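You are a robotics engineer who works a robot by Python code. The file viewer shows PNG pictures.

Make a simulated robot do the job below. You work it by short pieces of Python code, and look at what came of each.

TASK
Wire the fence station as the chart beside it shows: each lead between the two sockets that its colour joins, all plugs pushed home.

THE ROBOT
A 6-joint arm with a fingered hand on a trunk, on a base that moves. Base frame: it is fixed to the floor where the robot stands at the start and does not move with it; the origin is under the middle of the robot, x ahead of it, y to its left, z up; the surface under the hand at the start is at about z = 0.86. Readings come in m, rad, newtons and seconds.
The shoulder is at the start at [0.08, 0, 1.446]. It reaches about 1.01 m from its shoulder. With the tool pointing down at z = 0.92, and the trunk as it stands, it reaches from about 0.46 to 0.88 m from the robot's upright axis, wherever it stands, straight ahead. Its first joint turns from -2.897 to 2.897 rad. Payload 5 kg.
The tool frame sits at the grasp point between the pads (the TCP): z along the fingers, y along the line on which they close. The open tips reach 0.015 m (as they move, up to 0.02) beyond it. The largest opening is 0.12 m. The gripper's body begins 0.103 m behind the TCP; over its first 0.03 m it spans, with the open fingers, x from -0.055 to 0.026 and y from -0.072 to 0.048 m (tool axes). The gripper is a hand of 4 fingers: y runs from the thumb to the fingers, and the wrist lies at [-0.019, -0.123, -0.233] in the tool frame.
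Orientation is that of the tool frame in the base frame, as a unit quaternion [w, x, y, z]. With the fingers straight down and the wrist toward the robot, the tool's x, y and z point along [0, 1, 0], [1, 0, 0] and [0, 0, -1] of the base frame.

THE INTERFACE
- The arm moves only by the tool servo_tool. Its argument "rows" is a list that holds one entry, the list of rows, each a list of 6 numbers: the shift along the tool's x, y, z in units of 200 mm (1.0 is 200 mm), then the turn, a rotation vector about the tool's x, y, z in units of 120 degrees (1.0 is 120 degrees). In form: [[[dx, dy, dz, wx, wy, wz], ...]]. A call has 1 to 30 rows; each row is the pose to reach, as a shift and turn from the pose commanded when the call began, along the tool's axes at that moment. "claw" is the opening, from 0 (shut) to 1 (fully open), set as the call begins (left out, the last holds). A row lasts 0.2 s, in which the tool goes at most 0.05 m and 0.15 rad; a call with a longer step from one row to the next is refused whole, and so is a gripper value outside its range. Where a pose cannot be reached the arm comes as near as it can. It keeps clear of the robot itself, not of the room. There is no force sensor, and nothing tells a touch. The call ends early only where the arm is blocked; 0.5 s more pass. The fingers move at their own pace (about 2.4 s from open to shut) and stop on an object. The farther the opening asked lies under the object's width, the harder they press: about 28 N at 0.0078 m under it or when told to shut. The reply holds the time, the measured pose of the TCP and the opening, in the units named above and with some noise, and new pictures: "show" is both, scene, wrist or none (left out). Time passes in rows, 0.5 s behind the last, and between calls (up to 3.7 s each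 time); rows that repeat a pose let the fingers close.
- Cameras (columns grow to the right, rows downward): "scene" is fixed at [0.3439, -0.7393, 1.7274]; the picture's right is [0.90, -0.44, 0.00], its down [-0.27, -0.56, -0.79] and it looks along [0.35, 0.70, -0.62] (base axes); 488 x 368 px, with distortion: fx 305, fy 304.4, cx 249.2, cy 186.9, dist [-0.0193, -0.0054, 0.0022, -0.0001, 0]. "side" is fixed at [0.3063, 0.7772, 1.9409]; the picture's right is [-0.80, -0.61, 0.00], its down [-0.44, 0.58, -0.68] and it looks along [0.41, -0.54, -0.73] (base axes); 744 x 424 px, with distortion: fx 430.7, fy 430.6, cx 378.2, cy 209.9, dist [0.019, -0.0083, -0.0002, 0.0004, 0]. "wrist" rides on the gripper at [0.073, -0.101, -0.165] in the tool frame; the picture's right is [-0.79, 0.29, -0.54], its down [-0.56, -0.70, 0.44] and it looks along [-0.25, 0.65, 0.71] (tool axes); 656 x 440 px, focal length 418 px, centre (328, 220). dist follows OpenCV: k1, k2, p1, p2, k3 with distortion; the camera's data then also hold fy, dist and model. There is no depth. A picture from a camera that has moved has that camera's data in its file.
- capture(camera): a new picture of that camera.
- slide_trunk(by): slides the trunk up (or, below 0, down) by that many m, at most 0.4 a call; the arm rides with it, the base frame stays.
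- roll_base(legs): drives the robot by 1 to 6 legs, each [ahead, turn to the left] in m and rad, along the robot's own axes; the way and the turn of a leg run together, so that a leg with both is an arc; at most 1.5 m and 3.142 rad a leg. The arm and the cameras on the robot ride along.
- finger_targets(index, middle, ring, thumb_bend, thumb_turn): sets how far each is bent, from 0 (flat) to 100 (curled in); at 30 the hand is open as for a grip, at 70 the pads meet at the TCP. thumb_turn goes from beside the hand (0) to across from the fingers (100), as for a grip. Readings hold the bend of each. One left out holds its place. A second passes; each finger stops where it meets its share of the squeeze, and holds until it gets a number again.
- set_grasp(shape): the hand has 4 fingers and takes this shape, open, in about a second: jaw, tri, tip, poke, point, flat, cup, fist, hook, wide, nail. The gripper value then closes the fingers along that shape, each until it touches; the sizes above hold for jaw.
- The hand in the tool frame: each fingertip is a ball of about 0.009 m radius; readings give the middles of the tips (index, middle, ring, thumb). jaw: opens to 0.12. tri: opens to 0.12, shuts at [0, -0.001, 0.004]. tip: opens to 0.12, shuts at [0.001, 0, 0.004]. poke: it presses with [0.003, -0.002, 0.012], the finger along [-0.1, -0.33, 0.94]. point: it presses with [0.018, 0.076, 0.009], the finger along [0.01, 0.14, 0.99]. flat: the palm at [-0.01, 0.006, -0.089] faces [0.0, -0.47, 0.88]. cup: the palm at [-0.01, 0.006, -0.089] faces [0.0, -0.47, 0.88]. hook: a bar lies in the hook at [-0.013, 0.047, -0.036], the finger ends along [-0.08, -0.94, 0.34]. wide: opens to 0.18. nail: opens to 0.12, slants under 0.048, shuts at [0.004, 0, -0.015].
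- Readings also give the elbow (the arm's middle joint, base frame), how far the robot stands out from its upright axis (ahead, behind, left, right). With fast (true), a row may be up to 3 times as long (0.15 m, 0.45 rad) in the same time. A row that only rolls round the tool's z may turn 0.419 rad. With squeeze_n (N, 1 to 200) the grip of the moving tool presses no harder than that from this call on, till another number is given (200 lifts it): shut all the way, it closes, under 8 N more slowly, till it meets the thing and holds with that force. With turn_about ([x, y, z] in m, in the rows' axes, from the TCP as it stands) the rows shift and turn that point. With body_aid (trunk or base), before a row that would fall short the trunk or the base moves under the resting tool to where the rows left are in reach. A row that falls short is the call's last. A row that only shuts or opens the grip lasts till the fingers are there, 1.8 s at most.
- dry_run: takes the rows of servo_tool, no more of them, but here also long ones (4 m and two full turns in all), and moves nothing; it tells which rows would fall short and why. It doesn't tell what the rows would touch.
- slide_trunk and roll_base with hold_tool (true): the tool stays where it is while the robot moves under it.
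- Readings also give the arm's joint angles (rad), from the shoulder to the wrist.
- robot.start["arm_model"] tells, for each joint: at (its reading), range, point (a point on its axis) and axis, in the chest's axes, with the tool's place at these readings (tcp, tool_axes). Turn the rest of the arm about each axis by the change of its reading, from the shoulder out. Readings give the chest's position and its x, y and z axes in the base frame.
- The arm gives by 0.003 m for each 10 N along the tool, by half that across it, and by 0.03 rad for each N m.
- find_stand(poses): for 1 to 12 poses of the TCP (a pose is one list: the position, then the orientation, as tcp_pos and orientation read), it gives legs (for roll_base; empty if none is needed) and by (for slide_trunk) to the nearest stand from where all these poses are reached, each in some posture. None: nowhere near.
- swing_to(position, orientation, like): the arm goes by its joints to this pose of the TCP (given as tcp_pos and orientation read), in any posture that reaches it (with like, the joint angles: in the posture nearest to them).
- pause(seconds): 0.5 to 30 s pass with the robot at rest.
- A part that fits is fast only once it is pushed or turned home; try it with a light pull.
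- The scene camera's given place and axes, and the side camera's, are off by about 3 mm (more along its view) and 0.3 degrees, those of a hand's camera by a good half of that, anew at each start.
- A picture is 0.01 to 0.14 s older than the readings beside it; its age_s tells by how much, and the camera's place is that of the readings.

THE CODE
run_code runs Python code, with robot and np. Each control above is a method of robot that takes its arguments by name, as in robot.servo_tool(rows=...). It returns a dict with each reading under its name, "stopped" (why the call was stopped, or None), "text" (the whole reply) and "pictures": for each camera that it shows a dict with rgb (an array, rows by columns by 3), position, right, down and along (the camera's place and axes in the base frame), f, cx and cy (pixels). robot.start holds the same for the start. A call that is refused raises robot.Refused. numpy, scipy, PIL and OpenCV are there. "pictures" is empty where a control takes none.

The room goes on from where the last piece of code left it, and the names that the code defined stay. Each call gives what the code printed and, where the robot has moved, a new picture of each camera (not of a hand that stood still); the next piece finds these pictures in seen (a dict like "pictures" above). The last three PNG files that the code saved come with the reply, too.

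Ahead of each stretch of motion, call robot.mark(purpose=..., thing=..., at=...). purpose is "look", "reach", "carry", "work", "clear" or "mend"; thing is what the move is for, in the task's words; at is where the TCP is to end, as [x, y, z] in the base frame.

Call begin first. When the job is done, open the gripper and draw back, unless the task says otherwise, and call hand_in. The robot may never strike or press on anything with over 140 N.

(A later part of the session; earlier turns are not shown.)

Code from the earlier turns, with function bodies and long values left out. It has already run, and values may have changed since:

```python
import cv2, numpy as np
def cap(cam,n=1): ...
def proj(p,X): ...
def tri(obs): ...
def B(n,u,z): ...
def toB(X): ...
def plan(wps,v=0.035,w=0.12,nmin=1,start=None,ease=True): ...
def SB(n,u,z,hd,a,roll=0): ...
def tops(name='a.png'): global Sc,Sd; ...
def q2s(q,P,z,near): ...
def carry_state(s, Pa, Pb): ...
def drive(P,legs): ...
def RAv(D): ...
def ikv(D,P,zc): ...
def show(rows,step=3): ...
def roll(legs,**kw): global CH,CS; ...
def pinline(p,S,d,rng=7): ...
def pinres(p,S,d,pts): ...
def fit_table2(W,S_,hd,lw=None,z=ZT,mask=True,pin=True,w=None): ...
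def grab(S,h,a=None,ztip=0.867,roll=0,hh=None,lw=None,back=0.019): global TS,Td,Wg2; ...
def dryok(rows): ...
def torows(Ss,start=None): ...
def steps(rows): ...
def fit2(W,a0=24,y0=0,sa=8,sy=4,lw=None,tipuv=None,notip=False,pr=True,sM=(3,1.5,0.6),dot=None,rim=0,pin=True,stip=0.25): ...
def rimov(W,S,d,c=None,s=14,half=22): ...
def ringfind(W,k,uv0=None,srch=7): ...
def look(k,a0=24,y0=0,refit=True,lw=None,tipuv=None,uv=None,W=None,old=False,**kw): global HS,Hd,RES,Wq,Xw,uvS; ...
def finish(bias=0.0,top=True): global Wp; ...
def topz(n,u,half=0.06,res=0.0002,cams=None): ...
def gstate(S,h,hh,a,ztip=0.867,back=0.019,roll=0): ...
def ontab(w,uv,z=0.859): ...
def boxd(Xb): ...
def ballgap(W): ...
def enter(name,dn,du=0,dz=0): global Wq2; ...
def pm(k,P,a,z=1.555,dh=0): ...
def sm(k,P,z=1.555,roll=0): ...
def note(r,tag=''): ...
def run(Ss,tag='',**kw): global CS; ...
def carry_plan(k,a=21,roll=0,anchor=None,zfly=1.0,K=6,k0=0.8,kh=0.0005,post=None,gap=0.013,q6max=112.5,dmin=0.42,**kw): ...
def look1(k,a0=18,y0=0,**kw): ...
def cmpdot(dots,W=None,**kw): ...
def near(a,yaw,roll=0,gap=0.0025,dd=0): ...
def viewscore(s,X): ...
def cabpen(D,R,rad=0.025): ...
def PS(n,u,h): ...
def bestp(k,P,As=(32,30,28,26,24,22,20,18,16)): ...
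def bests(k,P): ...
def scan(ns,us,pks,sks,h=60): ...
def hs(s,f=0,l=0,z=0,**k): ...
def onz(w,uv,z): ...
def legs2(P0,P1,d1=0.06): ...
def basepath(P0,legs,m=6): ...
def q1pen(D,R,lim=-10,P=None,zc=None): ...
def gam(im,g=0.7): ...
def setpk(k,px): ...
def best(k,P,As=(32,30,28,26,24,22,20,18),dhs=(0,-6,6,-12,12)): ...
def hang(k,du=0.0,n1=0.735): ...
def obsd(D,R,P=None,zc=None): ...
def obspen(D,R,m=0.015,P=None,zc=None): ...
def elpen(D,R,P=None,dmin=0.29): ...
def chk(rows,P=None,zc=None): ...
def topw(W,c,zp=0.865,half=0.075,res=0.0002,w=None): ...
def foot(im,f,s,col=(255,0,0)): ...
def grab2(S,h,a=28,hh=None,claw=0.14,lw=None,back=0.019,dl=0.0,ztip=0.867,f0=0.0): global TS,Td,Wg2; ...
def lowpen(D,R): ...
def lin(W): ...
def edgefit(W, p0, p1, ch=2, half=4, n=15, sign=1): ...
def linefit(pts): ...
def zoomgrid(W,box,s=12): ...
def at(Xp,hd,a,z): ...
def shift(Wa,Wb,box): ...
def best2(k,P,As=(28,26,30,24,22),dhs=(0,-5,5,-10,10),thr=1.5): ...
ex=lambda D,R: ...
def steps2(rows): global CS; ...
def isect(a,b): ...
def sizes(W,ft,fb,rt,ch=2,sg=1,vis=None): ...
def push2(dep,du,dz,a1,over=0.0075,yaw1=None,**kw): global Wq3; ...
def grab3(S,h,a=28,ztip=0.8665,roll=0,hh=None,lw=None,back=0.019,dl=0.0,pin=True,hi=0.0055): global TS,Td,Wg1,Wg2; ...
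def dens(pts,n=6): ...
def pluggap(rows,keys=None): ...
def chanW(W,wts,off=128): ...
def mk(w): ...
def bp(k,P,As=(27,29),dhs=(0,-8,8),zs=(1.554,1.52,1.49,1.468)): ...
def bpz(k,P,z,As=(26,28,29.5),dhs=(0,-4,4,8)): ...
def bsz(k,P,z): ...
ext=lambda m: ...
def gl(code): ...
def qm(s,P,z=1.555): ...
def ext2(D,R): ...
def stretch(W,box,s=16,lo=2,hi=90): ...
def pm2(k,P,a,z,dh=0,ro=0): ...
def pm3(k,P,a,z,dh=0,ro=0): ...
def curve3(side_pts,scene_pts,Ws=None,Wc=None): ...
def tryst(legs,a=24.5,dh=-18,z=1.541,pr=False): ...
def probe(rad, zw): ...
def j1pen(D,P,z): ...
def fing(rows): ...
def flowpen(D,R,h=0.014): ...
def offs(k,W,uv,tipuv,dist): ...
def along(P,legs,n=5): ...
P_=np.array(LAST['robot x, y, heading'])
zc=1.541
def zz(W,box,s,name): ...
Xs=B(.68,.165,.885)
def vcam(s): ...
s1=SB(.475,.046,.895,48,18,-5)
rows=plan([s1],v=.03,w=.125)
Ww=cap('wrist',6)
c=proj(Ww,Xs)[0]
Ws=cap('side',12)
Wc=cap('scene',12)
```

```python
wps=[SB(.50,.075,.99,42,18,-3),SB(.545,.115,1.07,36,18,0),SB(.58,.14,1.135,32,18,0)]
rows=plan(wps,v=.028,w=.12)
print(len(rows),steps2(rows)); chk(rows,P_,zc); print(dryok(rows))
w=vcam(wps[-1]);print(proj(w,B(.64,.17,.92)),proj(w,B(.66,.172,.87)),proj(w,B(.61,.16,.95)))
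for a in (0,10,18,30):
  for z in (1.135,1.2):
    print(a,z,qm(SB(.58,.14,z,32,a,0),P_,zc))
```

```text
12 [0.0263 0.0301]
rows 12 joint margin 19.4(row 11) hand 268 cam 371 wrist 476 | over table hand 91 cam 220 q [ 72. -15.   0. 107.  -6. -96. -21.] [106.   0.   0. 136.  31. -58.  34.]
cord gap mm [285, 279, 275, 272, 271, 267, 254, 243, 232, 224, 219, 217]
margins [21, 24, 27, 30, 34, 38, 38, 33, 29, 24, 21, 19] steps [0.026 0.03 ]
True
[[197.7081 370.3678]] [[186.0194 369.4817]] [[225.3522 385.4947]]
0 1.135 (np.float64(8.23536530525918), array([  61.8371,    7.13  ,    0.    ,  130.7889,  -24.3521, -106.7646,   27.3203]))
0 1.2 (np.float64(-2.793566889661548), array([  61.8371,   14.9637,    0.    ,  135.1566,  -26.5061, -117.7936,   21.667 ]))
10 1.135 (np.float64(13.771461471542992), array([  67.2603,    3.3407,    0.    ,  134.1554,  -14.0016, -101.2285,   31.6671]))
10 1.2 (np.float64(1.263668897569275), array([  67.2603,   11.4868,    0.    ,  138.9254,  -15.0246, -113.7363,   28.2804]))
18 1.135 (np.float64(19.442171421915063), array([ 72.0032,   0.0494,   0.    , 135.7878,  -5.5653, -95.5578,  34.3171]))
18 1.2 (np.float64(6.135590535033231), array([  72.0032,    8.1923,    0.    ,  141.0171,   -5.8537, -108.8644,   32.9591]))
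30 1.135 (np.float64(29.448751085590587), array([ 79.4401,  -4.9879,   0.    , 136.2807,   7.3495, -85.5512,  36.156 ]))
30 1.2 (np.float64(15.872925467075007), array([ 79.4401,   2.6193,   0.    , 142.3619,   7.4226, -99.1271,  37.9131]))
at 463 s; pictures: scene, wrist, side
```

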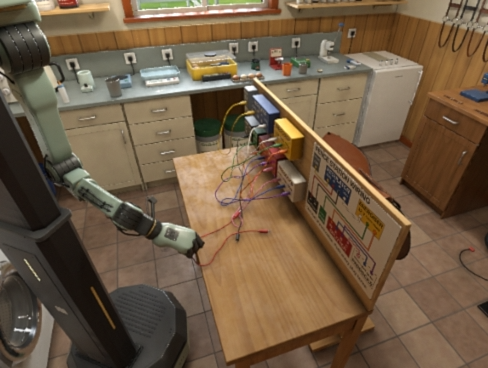

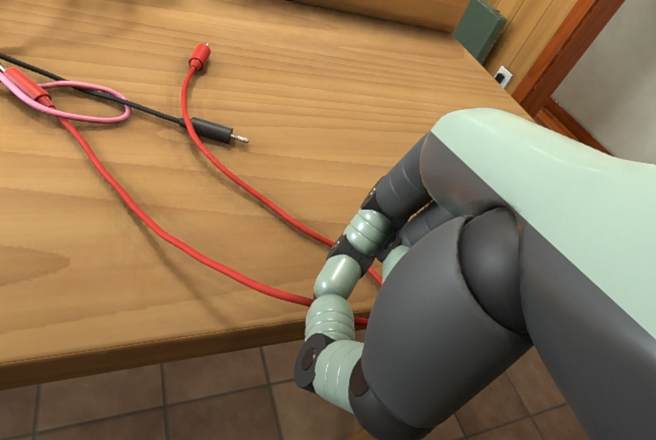

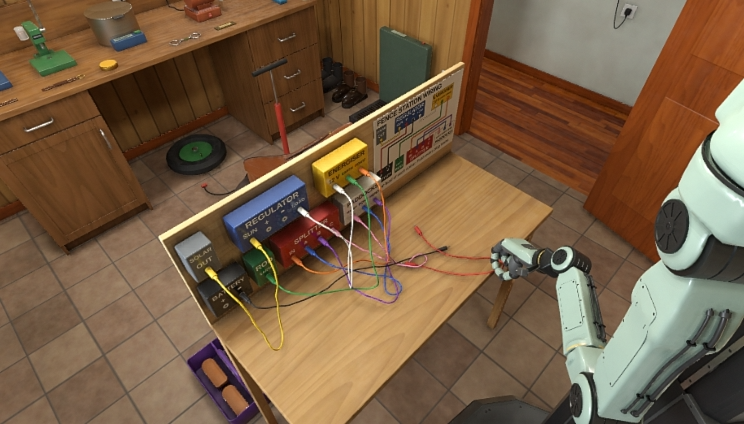

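```python
robot.mark(purpose='mend',thing='red lead',at=[float(x) for x in wps[-1][:3]])
r=run(rows,'raise',claw=0,squeeze_n=20)
Ww=cap('wrist');Ww=cap('wrist',4);Ws=cap('side',8);Wc=cap('scene',8)
zz(Ww,(80,240,330,440),5,'a.png')
zz(Ws,(360,180,500,300),9,'b.png')
zz(Wc,(190,130,290,260),9,'c.png')
```

```text
raise t 466.0 stop None tcpB [0.5794 0.1404 1.135 ] open 0.0001 q [ 72.  -0.   0. 136.  -5. -95.  35.] chest [0.0971 0.2164 1.5419]
   errB mm [-0.6  0.4  0. ] deg [ 0.19 -0.13 -0.11] tips [[5.9, 6.1, -14.1], [3.3, -9.9, -14.6]]
at 466 s; pictures: scene, wrist, side, a.png, b.png, c.png
```

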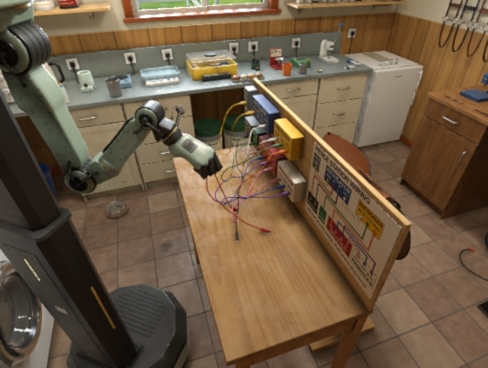

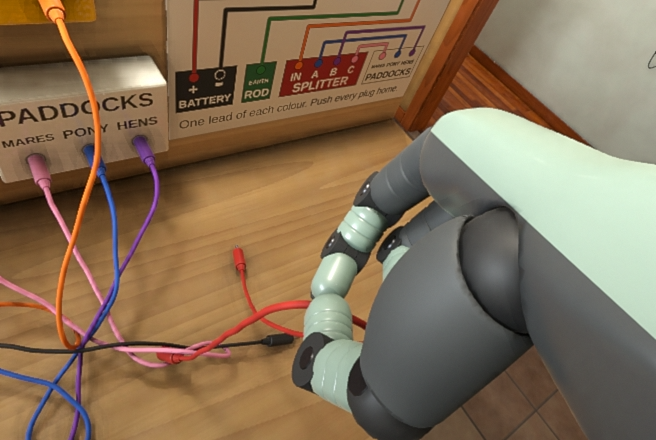

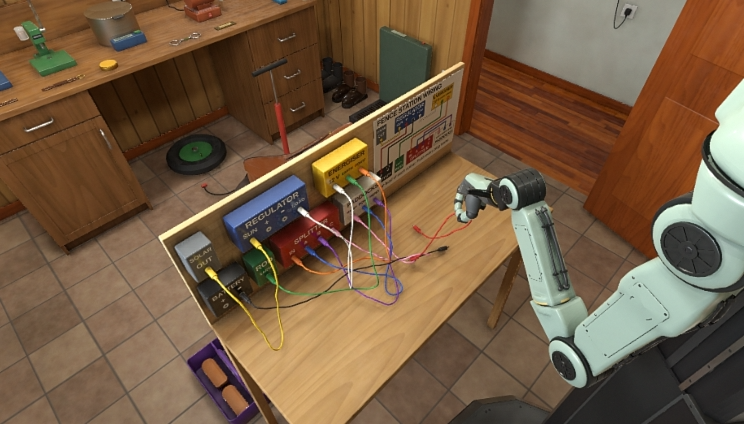

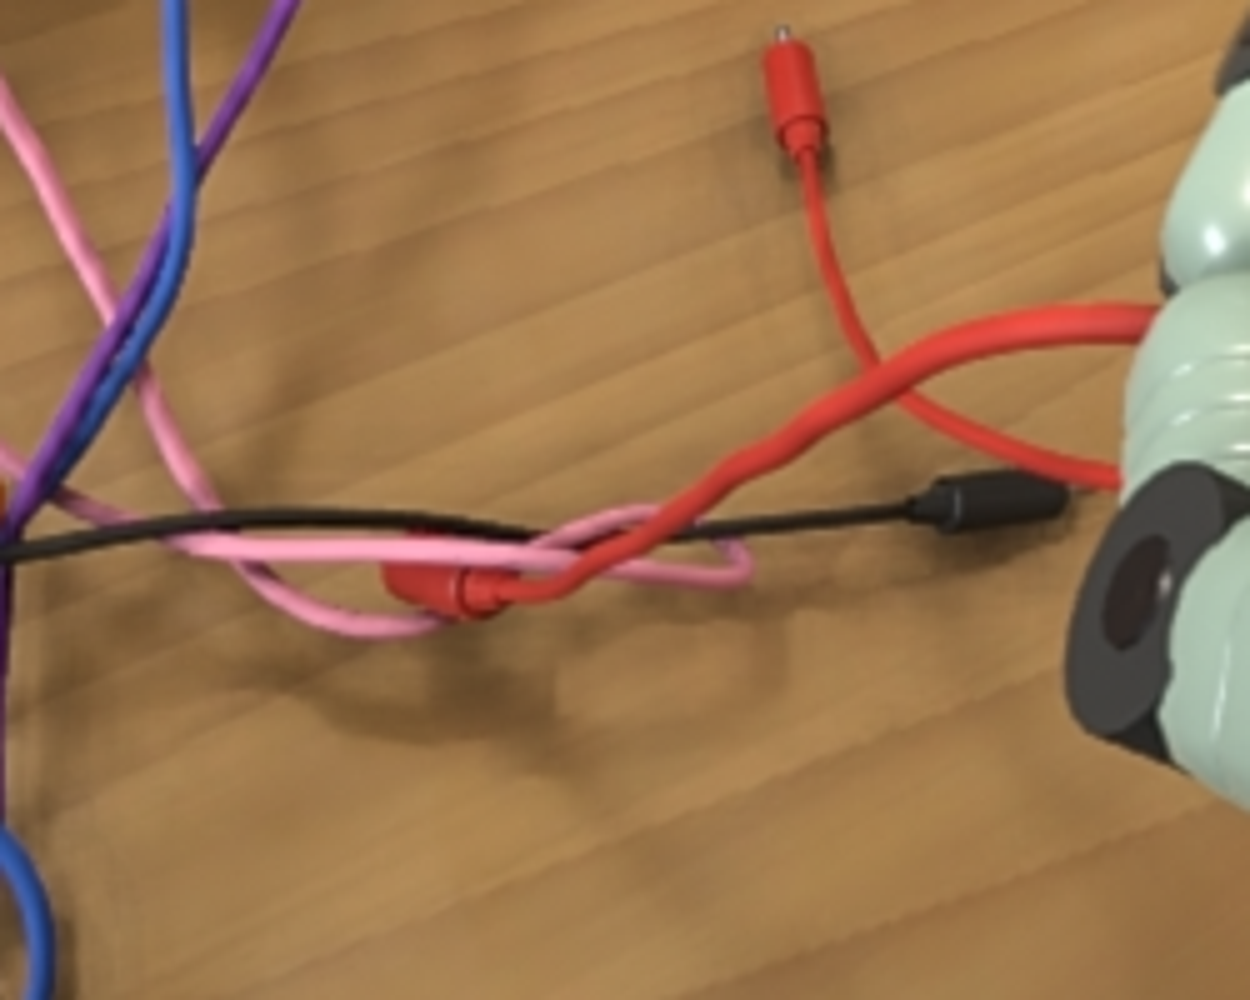

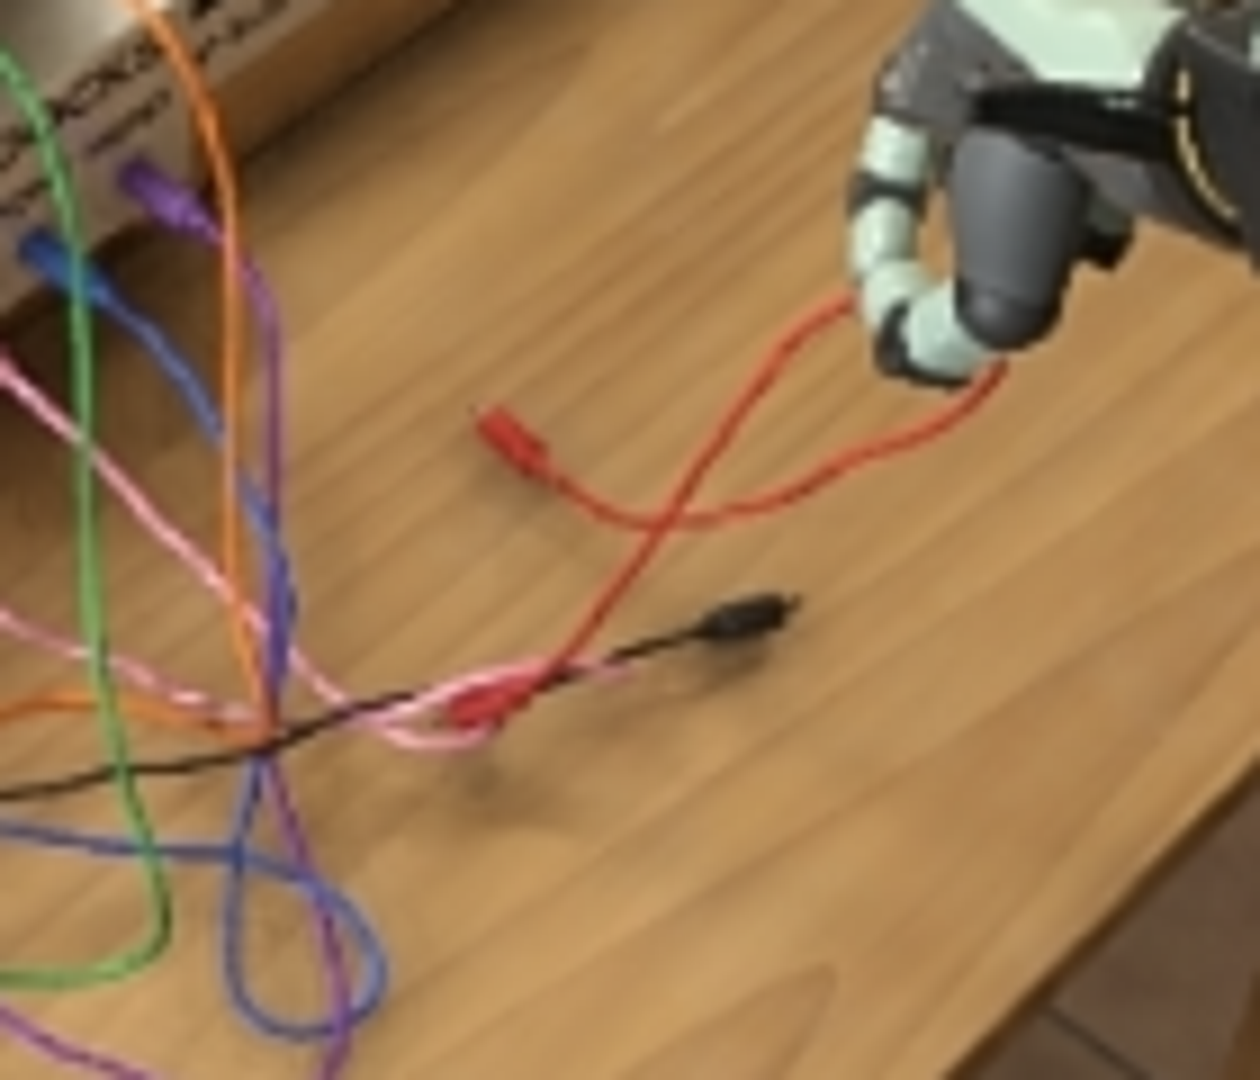

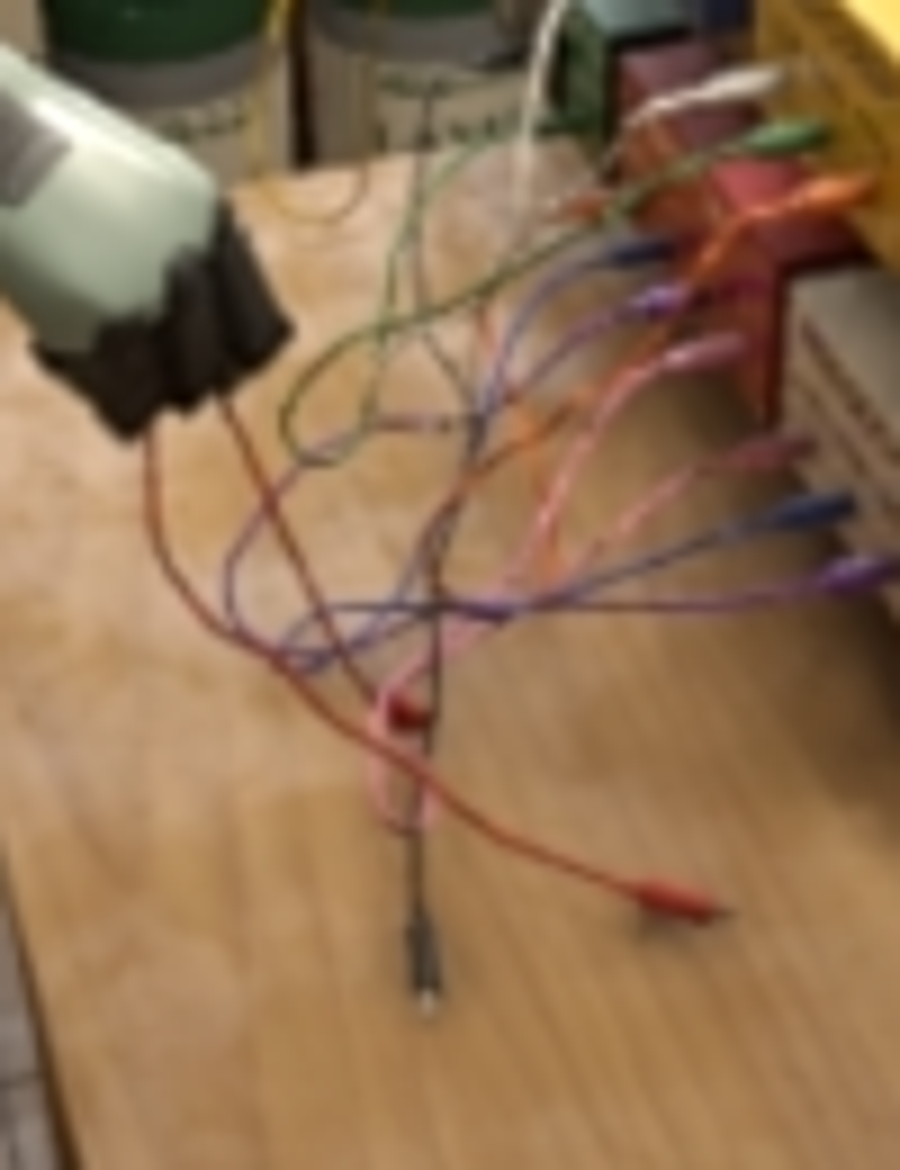

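```python
def w2(x,y): return (80+x/5,240+y/5)
def s2(x,y): return (360+x/9,180+y/9)
def c2(x,y): return (190+x/9,130+y/9)
def T(*obs):
    X,e=tri(list(obs)); return np.round(toB(X),4),np.round(e,1).tolist()
print('rear',T((Ww,w2(470,592)),(Ws,s2(505,700)),(Wc,c2(392,705))))
print('front',T((Ww,w2(405,560)),(Ws,s2(462,715)),(Wc,c2(420,720))))
print('loop end',T((Ww,w2(748,570)),(Ws,s2(630,675)),(Wc,c2(400,828))))
print('bk2',T((Ww,w2(1060,497)),(Ws,s2(785,606)),(Wc,c2(427,985))))
print('rd2 f',T((Ww,w2(787,50)),(Ws,s2(490,418)),(Wc,c2(712,910))))
print('rd2 r',T((Ww,w2(802,130)),(Ws,s2(533,455)),(Wc,c2(650,895))))
Ww=cap('wrist',10)
zz(Ww,(120,325,240,385),11,'a.png')
```

```text
rear (array([0.6658, 0.1833, 0.9088]), [[0.5, -2.0], [-0.4, 0.0], [-0.5, 0.2]])
front (array([0.6806, 0.1885, 0.8919]), [[2.4, -0.5], [-0.8, -0.0], [-0.4, -0.0]])
loop end (array([0.6531, 0.1316, 0.8853]), [[0.5, -2.1], [-0.4, 0.1], [-0.6, 0.2]])
bk2 (array([0.6419, 0.0584, 0.866 ]), [[0.7, -2.3], [-0.5, 0.2], [-0.7, 0.2]])
rd2 f (array([0.7736, 0.0624, 0.8632]), [[0.3, -0.7], [-0.0, 0.2], [-0.1, -0.0]])
rd2 r (array([0.7472, 0.0715, 0.8718]), [[0.9, -1.1], [-0.4, 0.2], [-0.3, 0.1]])
at 466 s; pictures: a.png
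```

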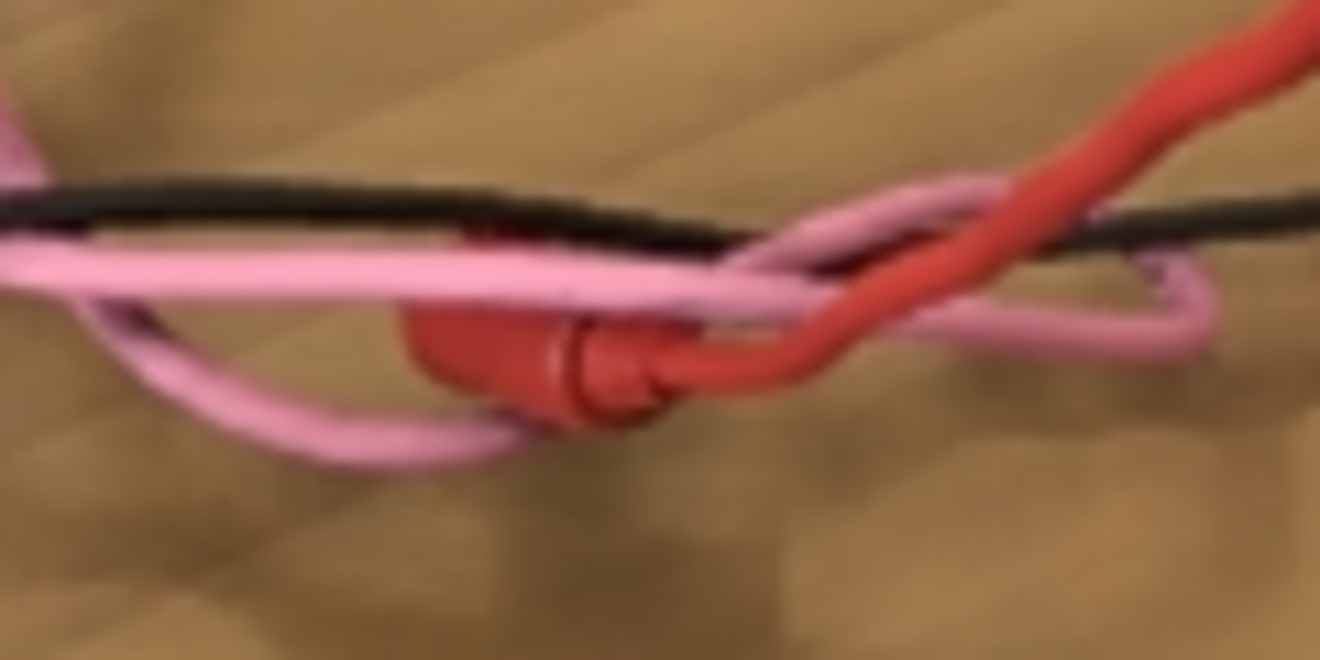

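```python
s1=SB(.585,.148,1.19,32,24,0)
rows=plan([s1],v=.02,w=.12)
print(len(rows),steps2(rows)); chk(rows,P_,zc)
robot.mark(purpose='mend',thing='red lead',at=[float(x) for x in s1[:3]])
r=run(rows,'raise2',claw=0,squeeze_n=20)
Ww=cap('wrist');Ww=cap('wrist',6);Ws=cap('side',8);Wc=cap('scene',8)
zz(Ww,(110,300,310,440),6,'a.png')
zz(Ws,(360,180,500,300),9,'b.png')
zz(Wc,(190,130,290,260),9,'c.png')
```

```text
5 [0.0153 0.0287]
rows 5 joint margin 12.9(row 4) hand 268 cam 375 wrist 480 | over table hand 331 cam 464 q [  72.    1.    0.  137.   -5. -102.   35.] [ 74.   4.   0. 141.  -0. -97.  37.]
cord gap mm [218, 222, 226, 229, 231]
margins [18, 17, 15, 14, 13] steps [0.015 0.029]
raise2 t 467.6 stop None tcpB [0.5852 0.1476 1.1881] open 0.0001 q [  74.    4.    0.  141.   -1. -102.   37.] chest [0.097  0.2165 1.5419]
   errB mm [ 0.2 -0.4 -1.9] deg [ 0.03 -0.13 -0.07] tips [[5.9, 6.1, -14.1], [3.3, -9.9, -14.6]]
at 468 s; pictures: scene, wrist, side, a.png, b.png, c.png
```

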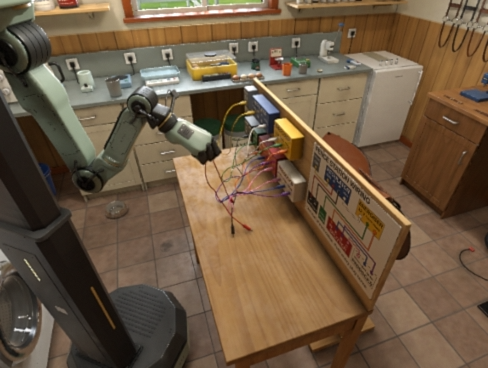

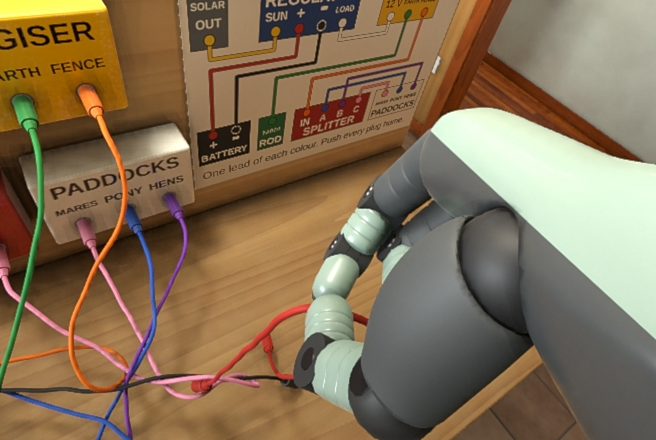

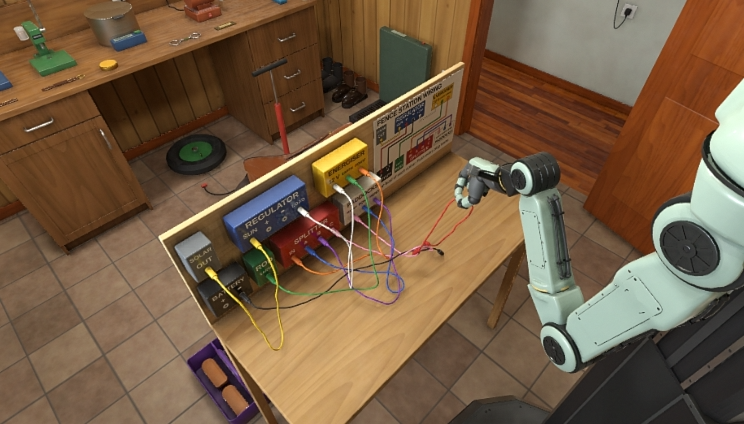

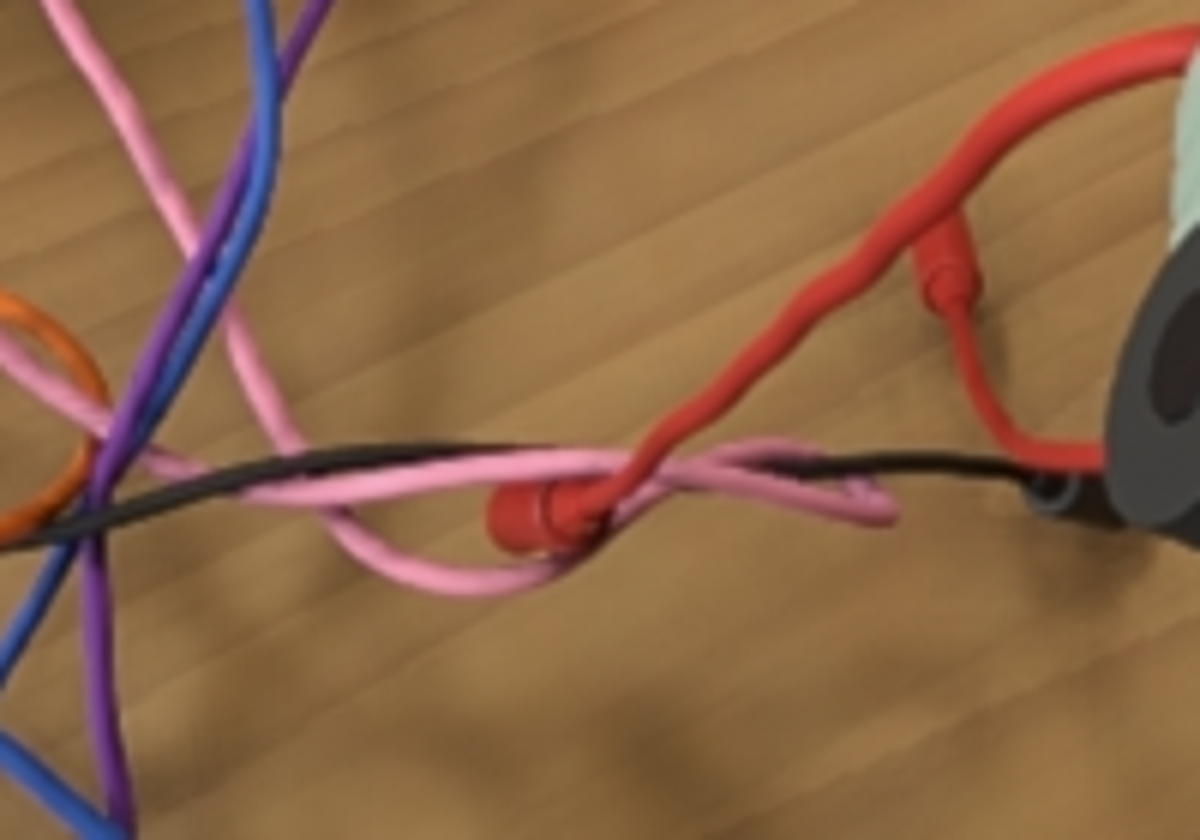

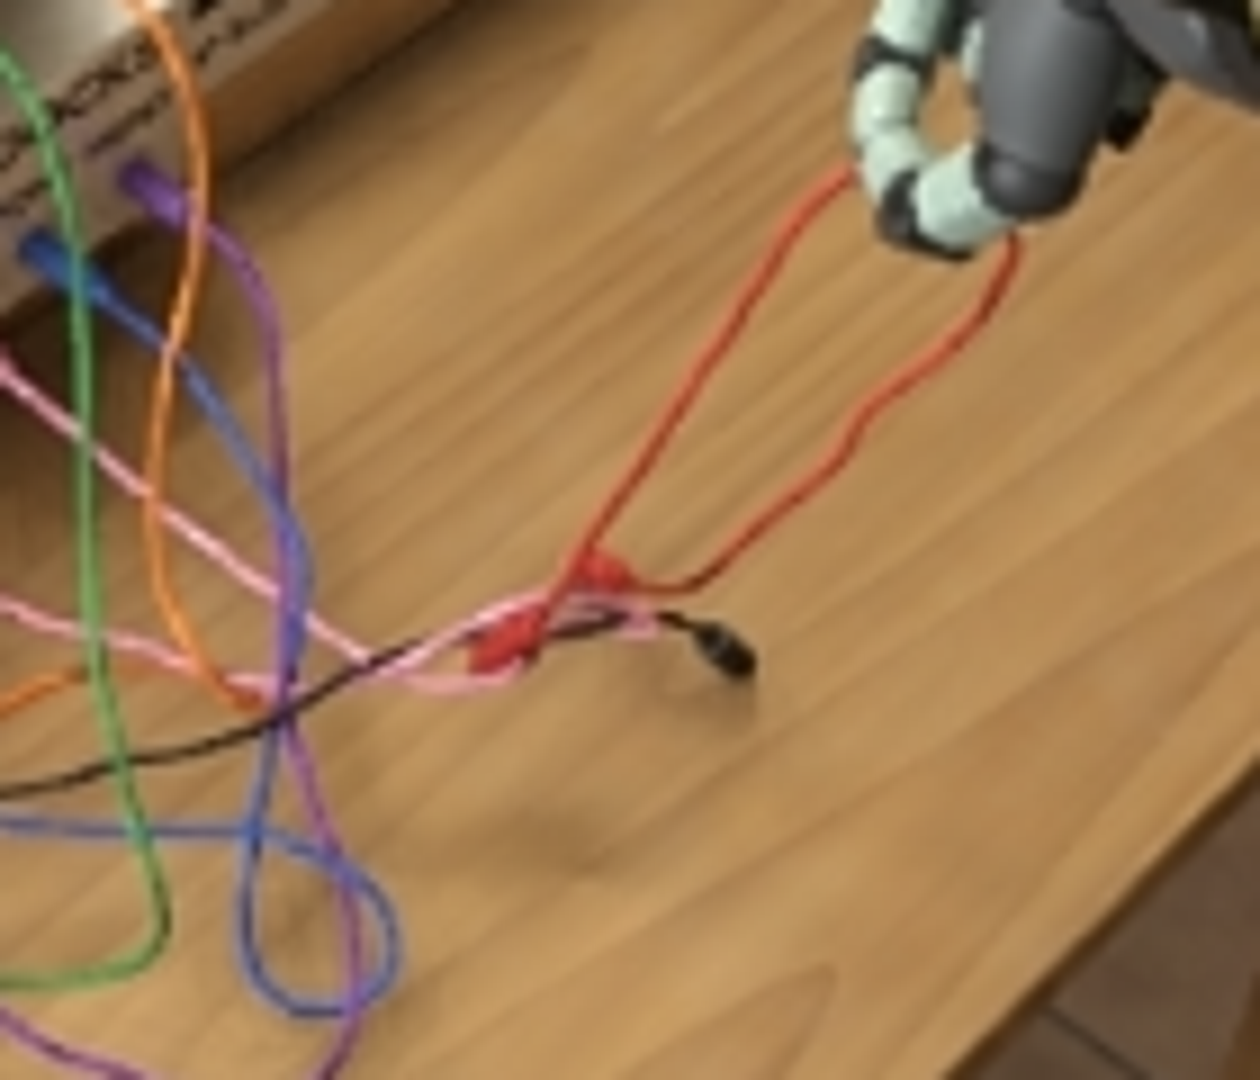

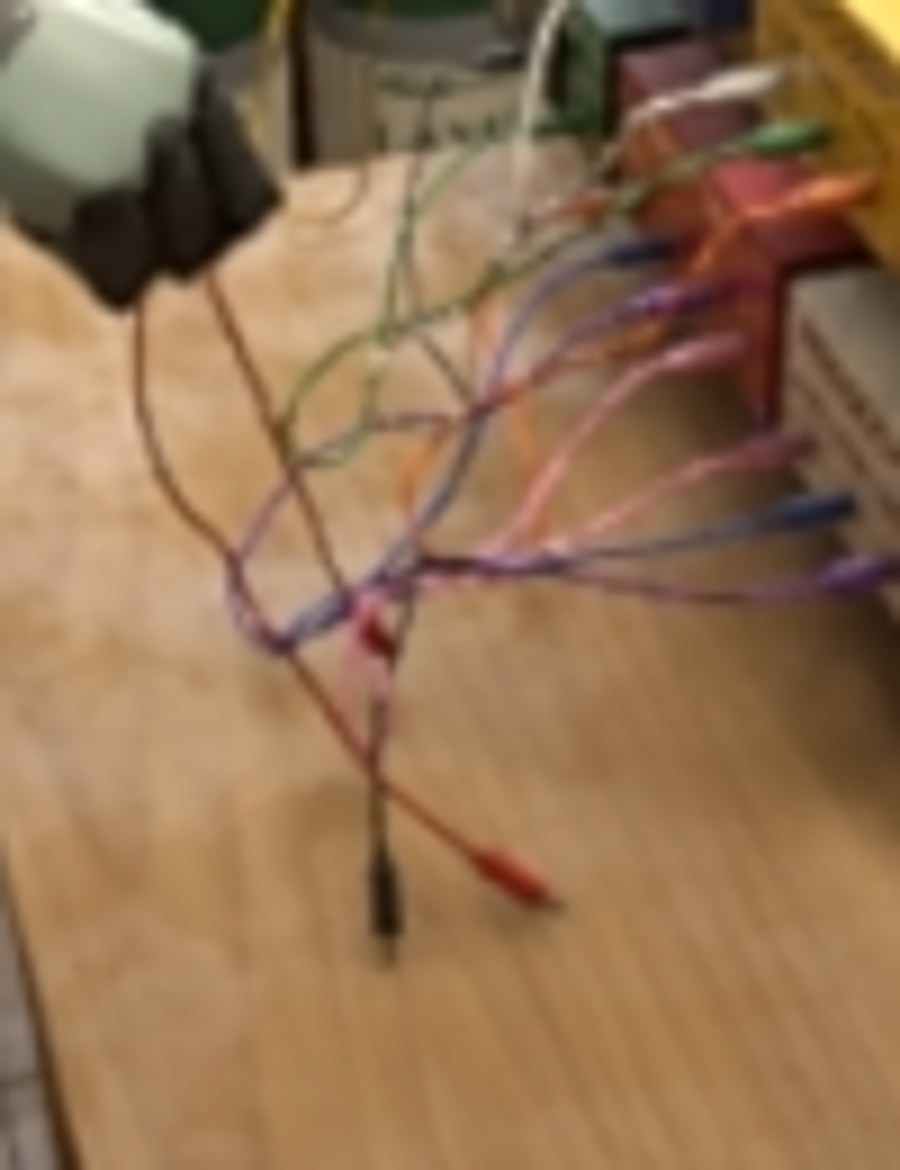

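```python
def w2(x,y): return (110+x/6,300+y/6)
print('rear',T((Ww,w2(565,512)),(Ws,s2(528,625)),(Wc,c2(362,615))))
print('front',T((Ww,w2(520,520)),(Ws,s2(488,662)),(Wc,c2(382,648))))
print('mares low',T((Ww,w2(480,583)),(Ws,s2(470,685))))
print('mares at pin',T((Ww,w2(550,572)),(Ws,s2(515,678))))
print('C top',T((Ww,w2(590,460)),(Ws,s2(535,598))))
print('loop end',T((Ww,w2(893,510)),(Ws,s2(655,625)),(Wc,c2(370,735))))
Ww=cap('wrist',12);Ws=cap('side',16)
zz(Ww,(160,360,250,410),14,'a.png')
zz(Ws,(395,232,450,266),24,'b.png')
```

```text
rear (array([0.6564, 0.1885, 0.9608]), [[1.8, -2.0], [-0.5, 0.4], [-0.3, -0.1]])
front (array([0.6666, 0.193 , 0.9358]), [[1.7, -1.5], [-0.3, 0.4], [-0.1, -0.2]])
mares low (array([0.6607, 0.2049, 0.9404]), [[-1.3, -1.7], [0.6, 0.4]])
mares at pin (array([0.6534, 0.1947, 0.9435]), [[0.2, 0.3], [-0.1, -0.1]])
C top (array([0.6558, 0.1855, 0.9745]), [[0.3, 0.4], [-0.1, -0.1]])
loop end (array([0.6412, 0.1407, 0.9336]), [[-0.6, -3.7], [-0.7, -0.3], [-1.3, 0.5]])
at 468 s; pictures: a.png, b.png
```

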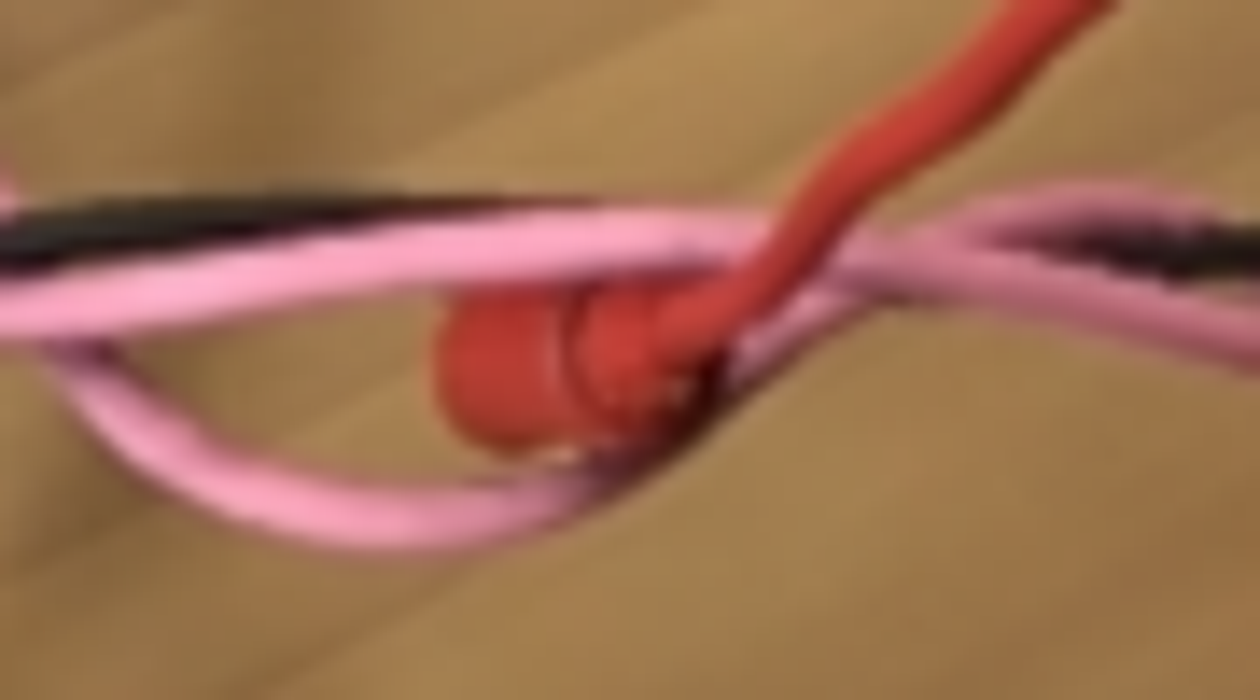

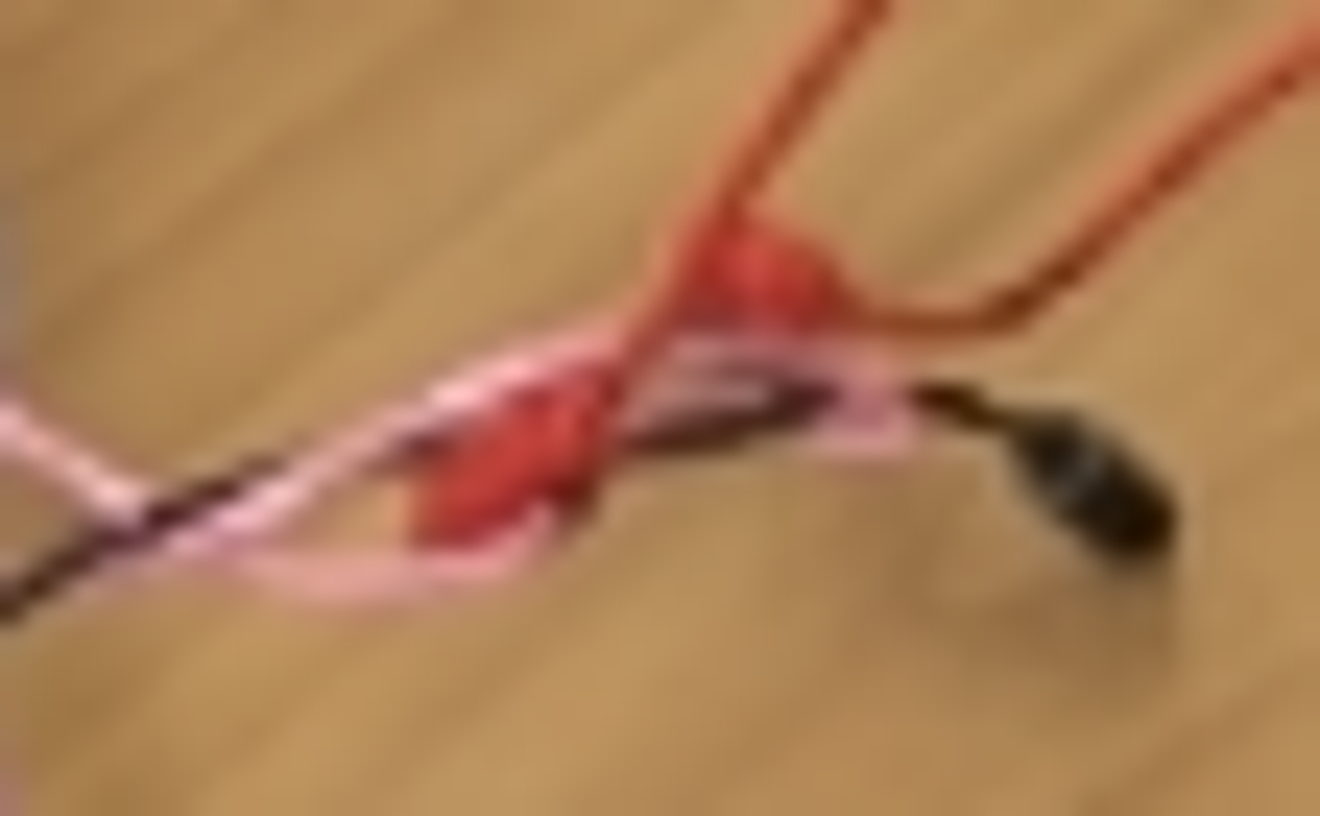

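```python
Xs=B(.665,.15,.87)
for hd in (60,70,80,90,100):
  for a in (0,10,20):
    s=SB(.555,-.085,.895,hd,a,0); w=vcam(s)
    print(hd,a,np.round(proj(w,Xs)),round(float(np.linalg.norm(w['position']-Xs)),3),np.round(qm(s,P_,zc)[0]),np.round(qm(s,P_,zc)[1]))
```

```text
60 0 [[-232.  -35.]] 0.289 25.0 [102.   9.   0.  85.  18. -61. -31.]
60 10 [[-173.   61.]] 0.315 21.0 [106.  12.   0.  80.  28. -65. -34.]
60 20 [[-117.  135.]] 0.34 17.0 [110.  15.   0.  73.  38. -69. -36.]
70 0 [[-105.  -55.]] 0.305 23.0 [104.  11.   0.  82.  25. -65. -44.]
70 10 [[-73.  29.]] 0.33 20.0 [107.  15.   0.  75.  33. -70. -45.]
70 20 [[-37.  98.]] 0.353 16.0 [111.  20.   0.  66.  40. -74. -46.]
80 0 [[ -1. -59.]] 0.322 22.0 [105.  14.   0.  78.  30. -69. -55.]
80 10 [[14. 13.]] 0.345 19.0 [108.  19.   0.  70.  36. -75. -55.]
80 20 [[35. 73.]] 0.366 16.0 [111.  25.   0.  58.  42. -78. -56.]
90 0 [[ 85. -51.]] 0.339 21.0 [106.  17.   0.  74.  33. -74. -66.]
90 10 [[89.  7.]] 0.359 19.0 [108.  23.   0.  64.  38. -79. -65.]
90 20 [[100.  58.]] 0.377 17.0 [110.  30.   0.  49.  42. -82. -66.]
100 0 [[158. -37.]] 0.355 20.0 [107.  20.   0.  69.  36. -79. -76.]
100 10 [[156.   9.]] 0.372 19.0 [108.  27.   0.  57.  38. -83. -75.]
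100 20 [[160.  51.]] 0.388 18.0 [109.  37.   0.  37.  41. -84. -76.]
at 468 s; pictures: none, as the robot has not moved
```

```python
wps=[SB(.53,.095,1.07,48,20,0),SB(.495,.04,.95,66,17,0),SB(.53,-.02,.905,80,16,0),SB(.565,-.088,.893,88,16,0)]
rows=plan(wps,v=.034,w=.12)
print(len(rows),steps2(rows)); chk(rows,P_,zc); ok=dryok(rows); print(ok)
if ok:
    robot.mark(purpose='mend',thing='red lead',at=[float(x) for x in wps[-1][:3]])
    r=run(rows,'lay',claw=0,squeeze_n=20)
    Ww=cap('wrist');Ww=cap('wrist',6);Ws=cap('side',8);Wc=cap('scene',8)
    zz(Ww,(0,0,240,180),5,'a.png')
    zz(Ws,(370,205,500,290),10,'b.png')
    zz(Wc,(190,180,290,280),10,'c.png')
```

```text
15 [0.0316 0.0923]
rows 15 joint margin 15.5(row 0) hand 278 cam 402 wrist 483 | over table hand 85 cam 212 q [  76.   -6.    0.   54.    2. -100.  -64.] [109.  28.   0. 140.  40. -79.  34.]
cord gap mm [232, 235, 241, 248, 257, 267, 277, 283, 286, 284, 282, 284, 289, 295, 298]
margins [15, 20, 24, 27, 29, 30, 27, 24, 21, 20, 19, 19, 18, 18, 18] steps [0.032 0.092]
True
lay t 471.4 stop None tcpB [ 0.5644 -0.0888  0.8916] open 0.0001 q [109.  28.   0.  54.  40. -78. -64.] chest [0.097  0.2167 1.5419]
   errB mm [-0.6 -0.8 -1.4] deg [-0.07  0.08  0.21] tips [[5.9, 6.1, -14.1], [3.3, -9.9, -14.6]]
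at 472 s; pictures: scene, wrist, side, a.png, b.png, c.png
```

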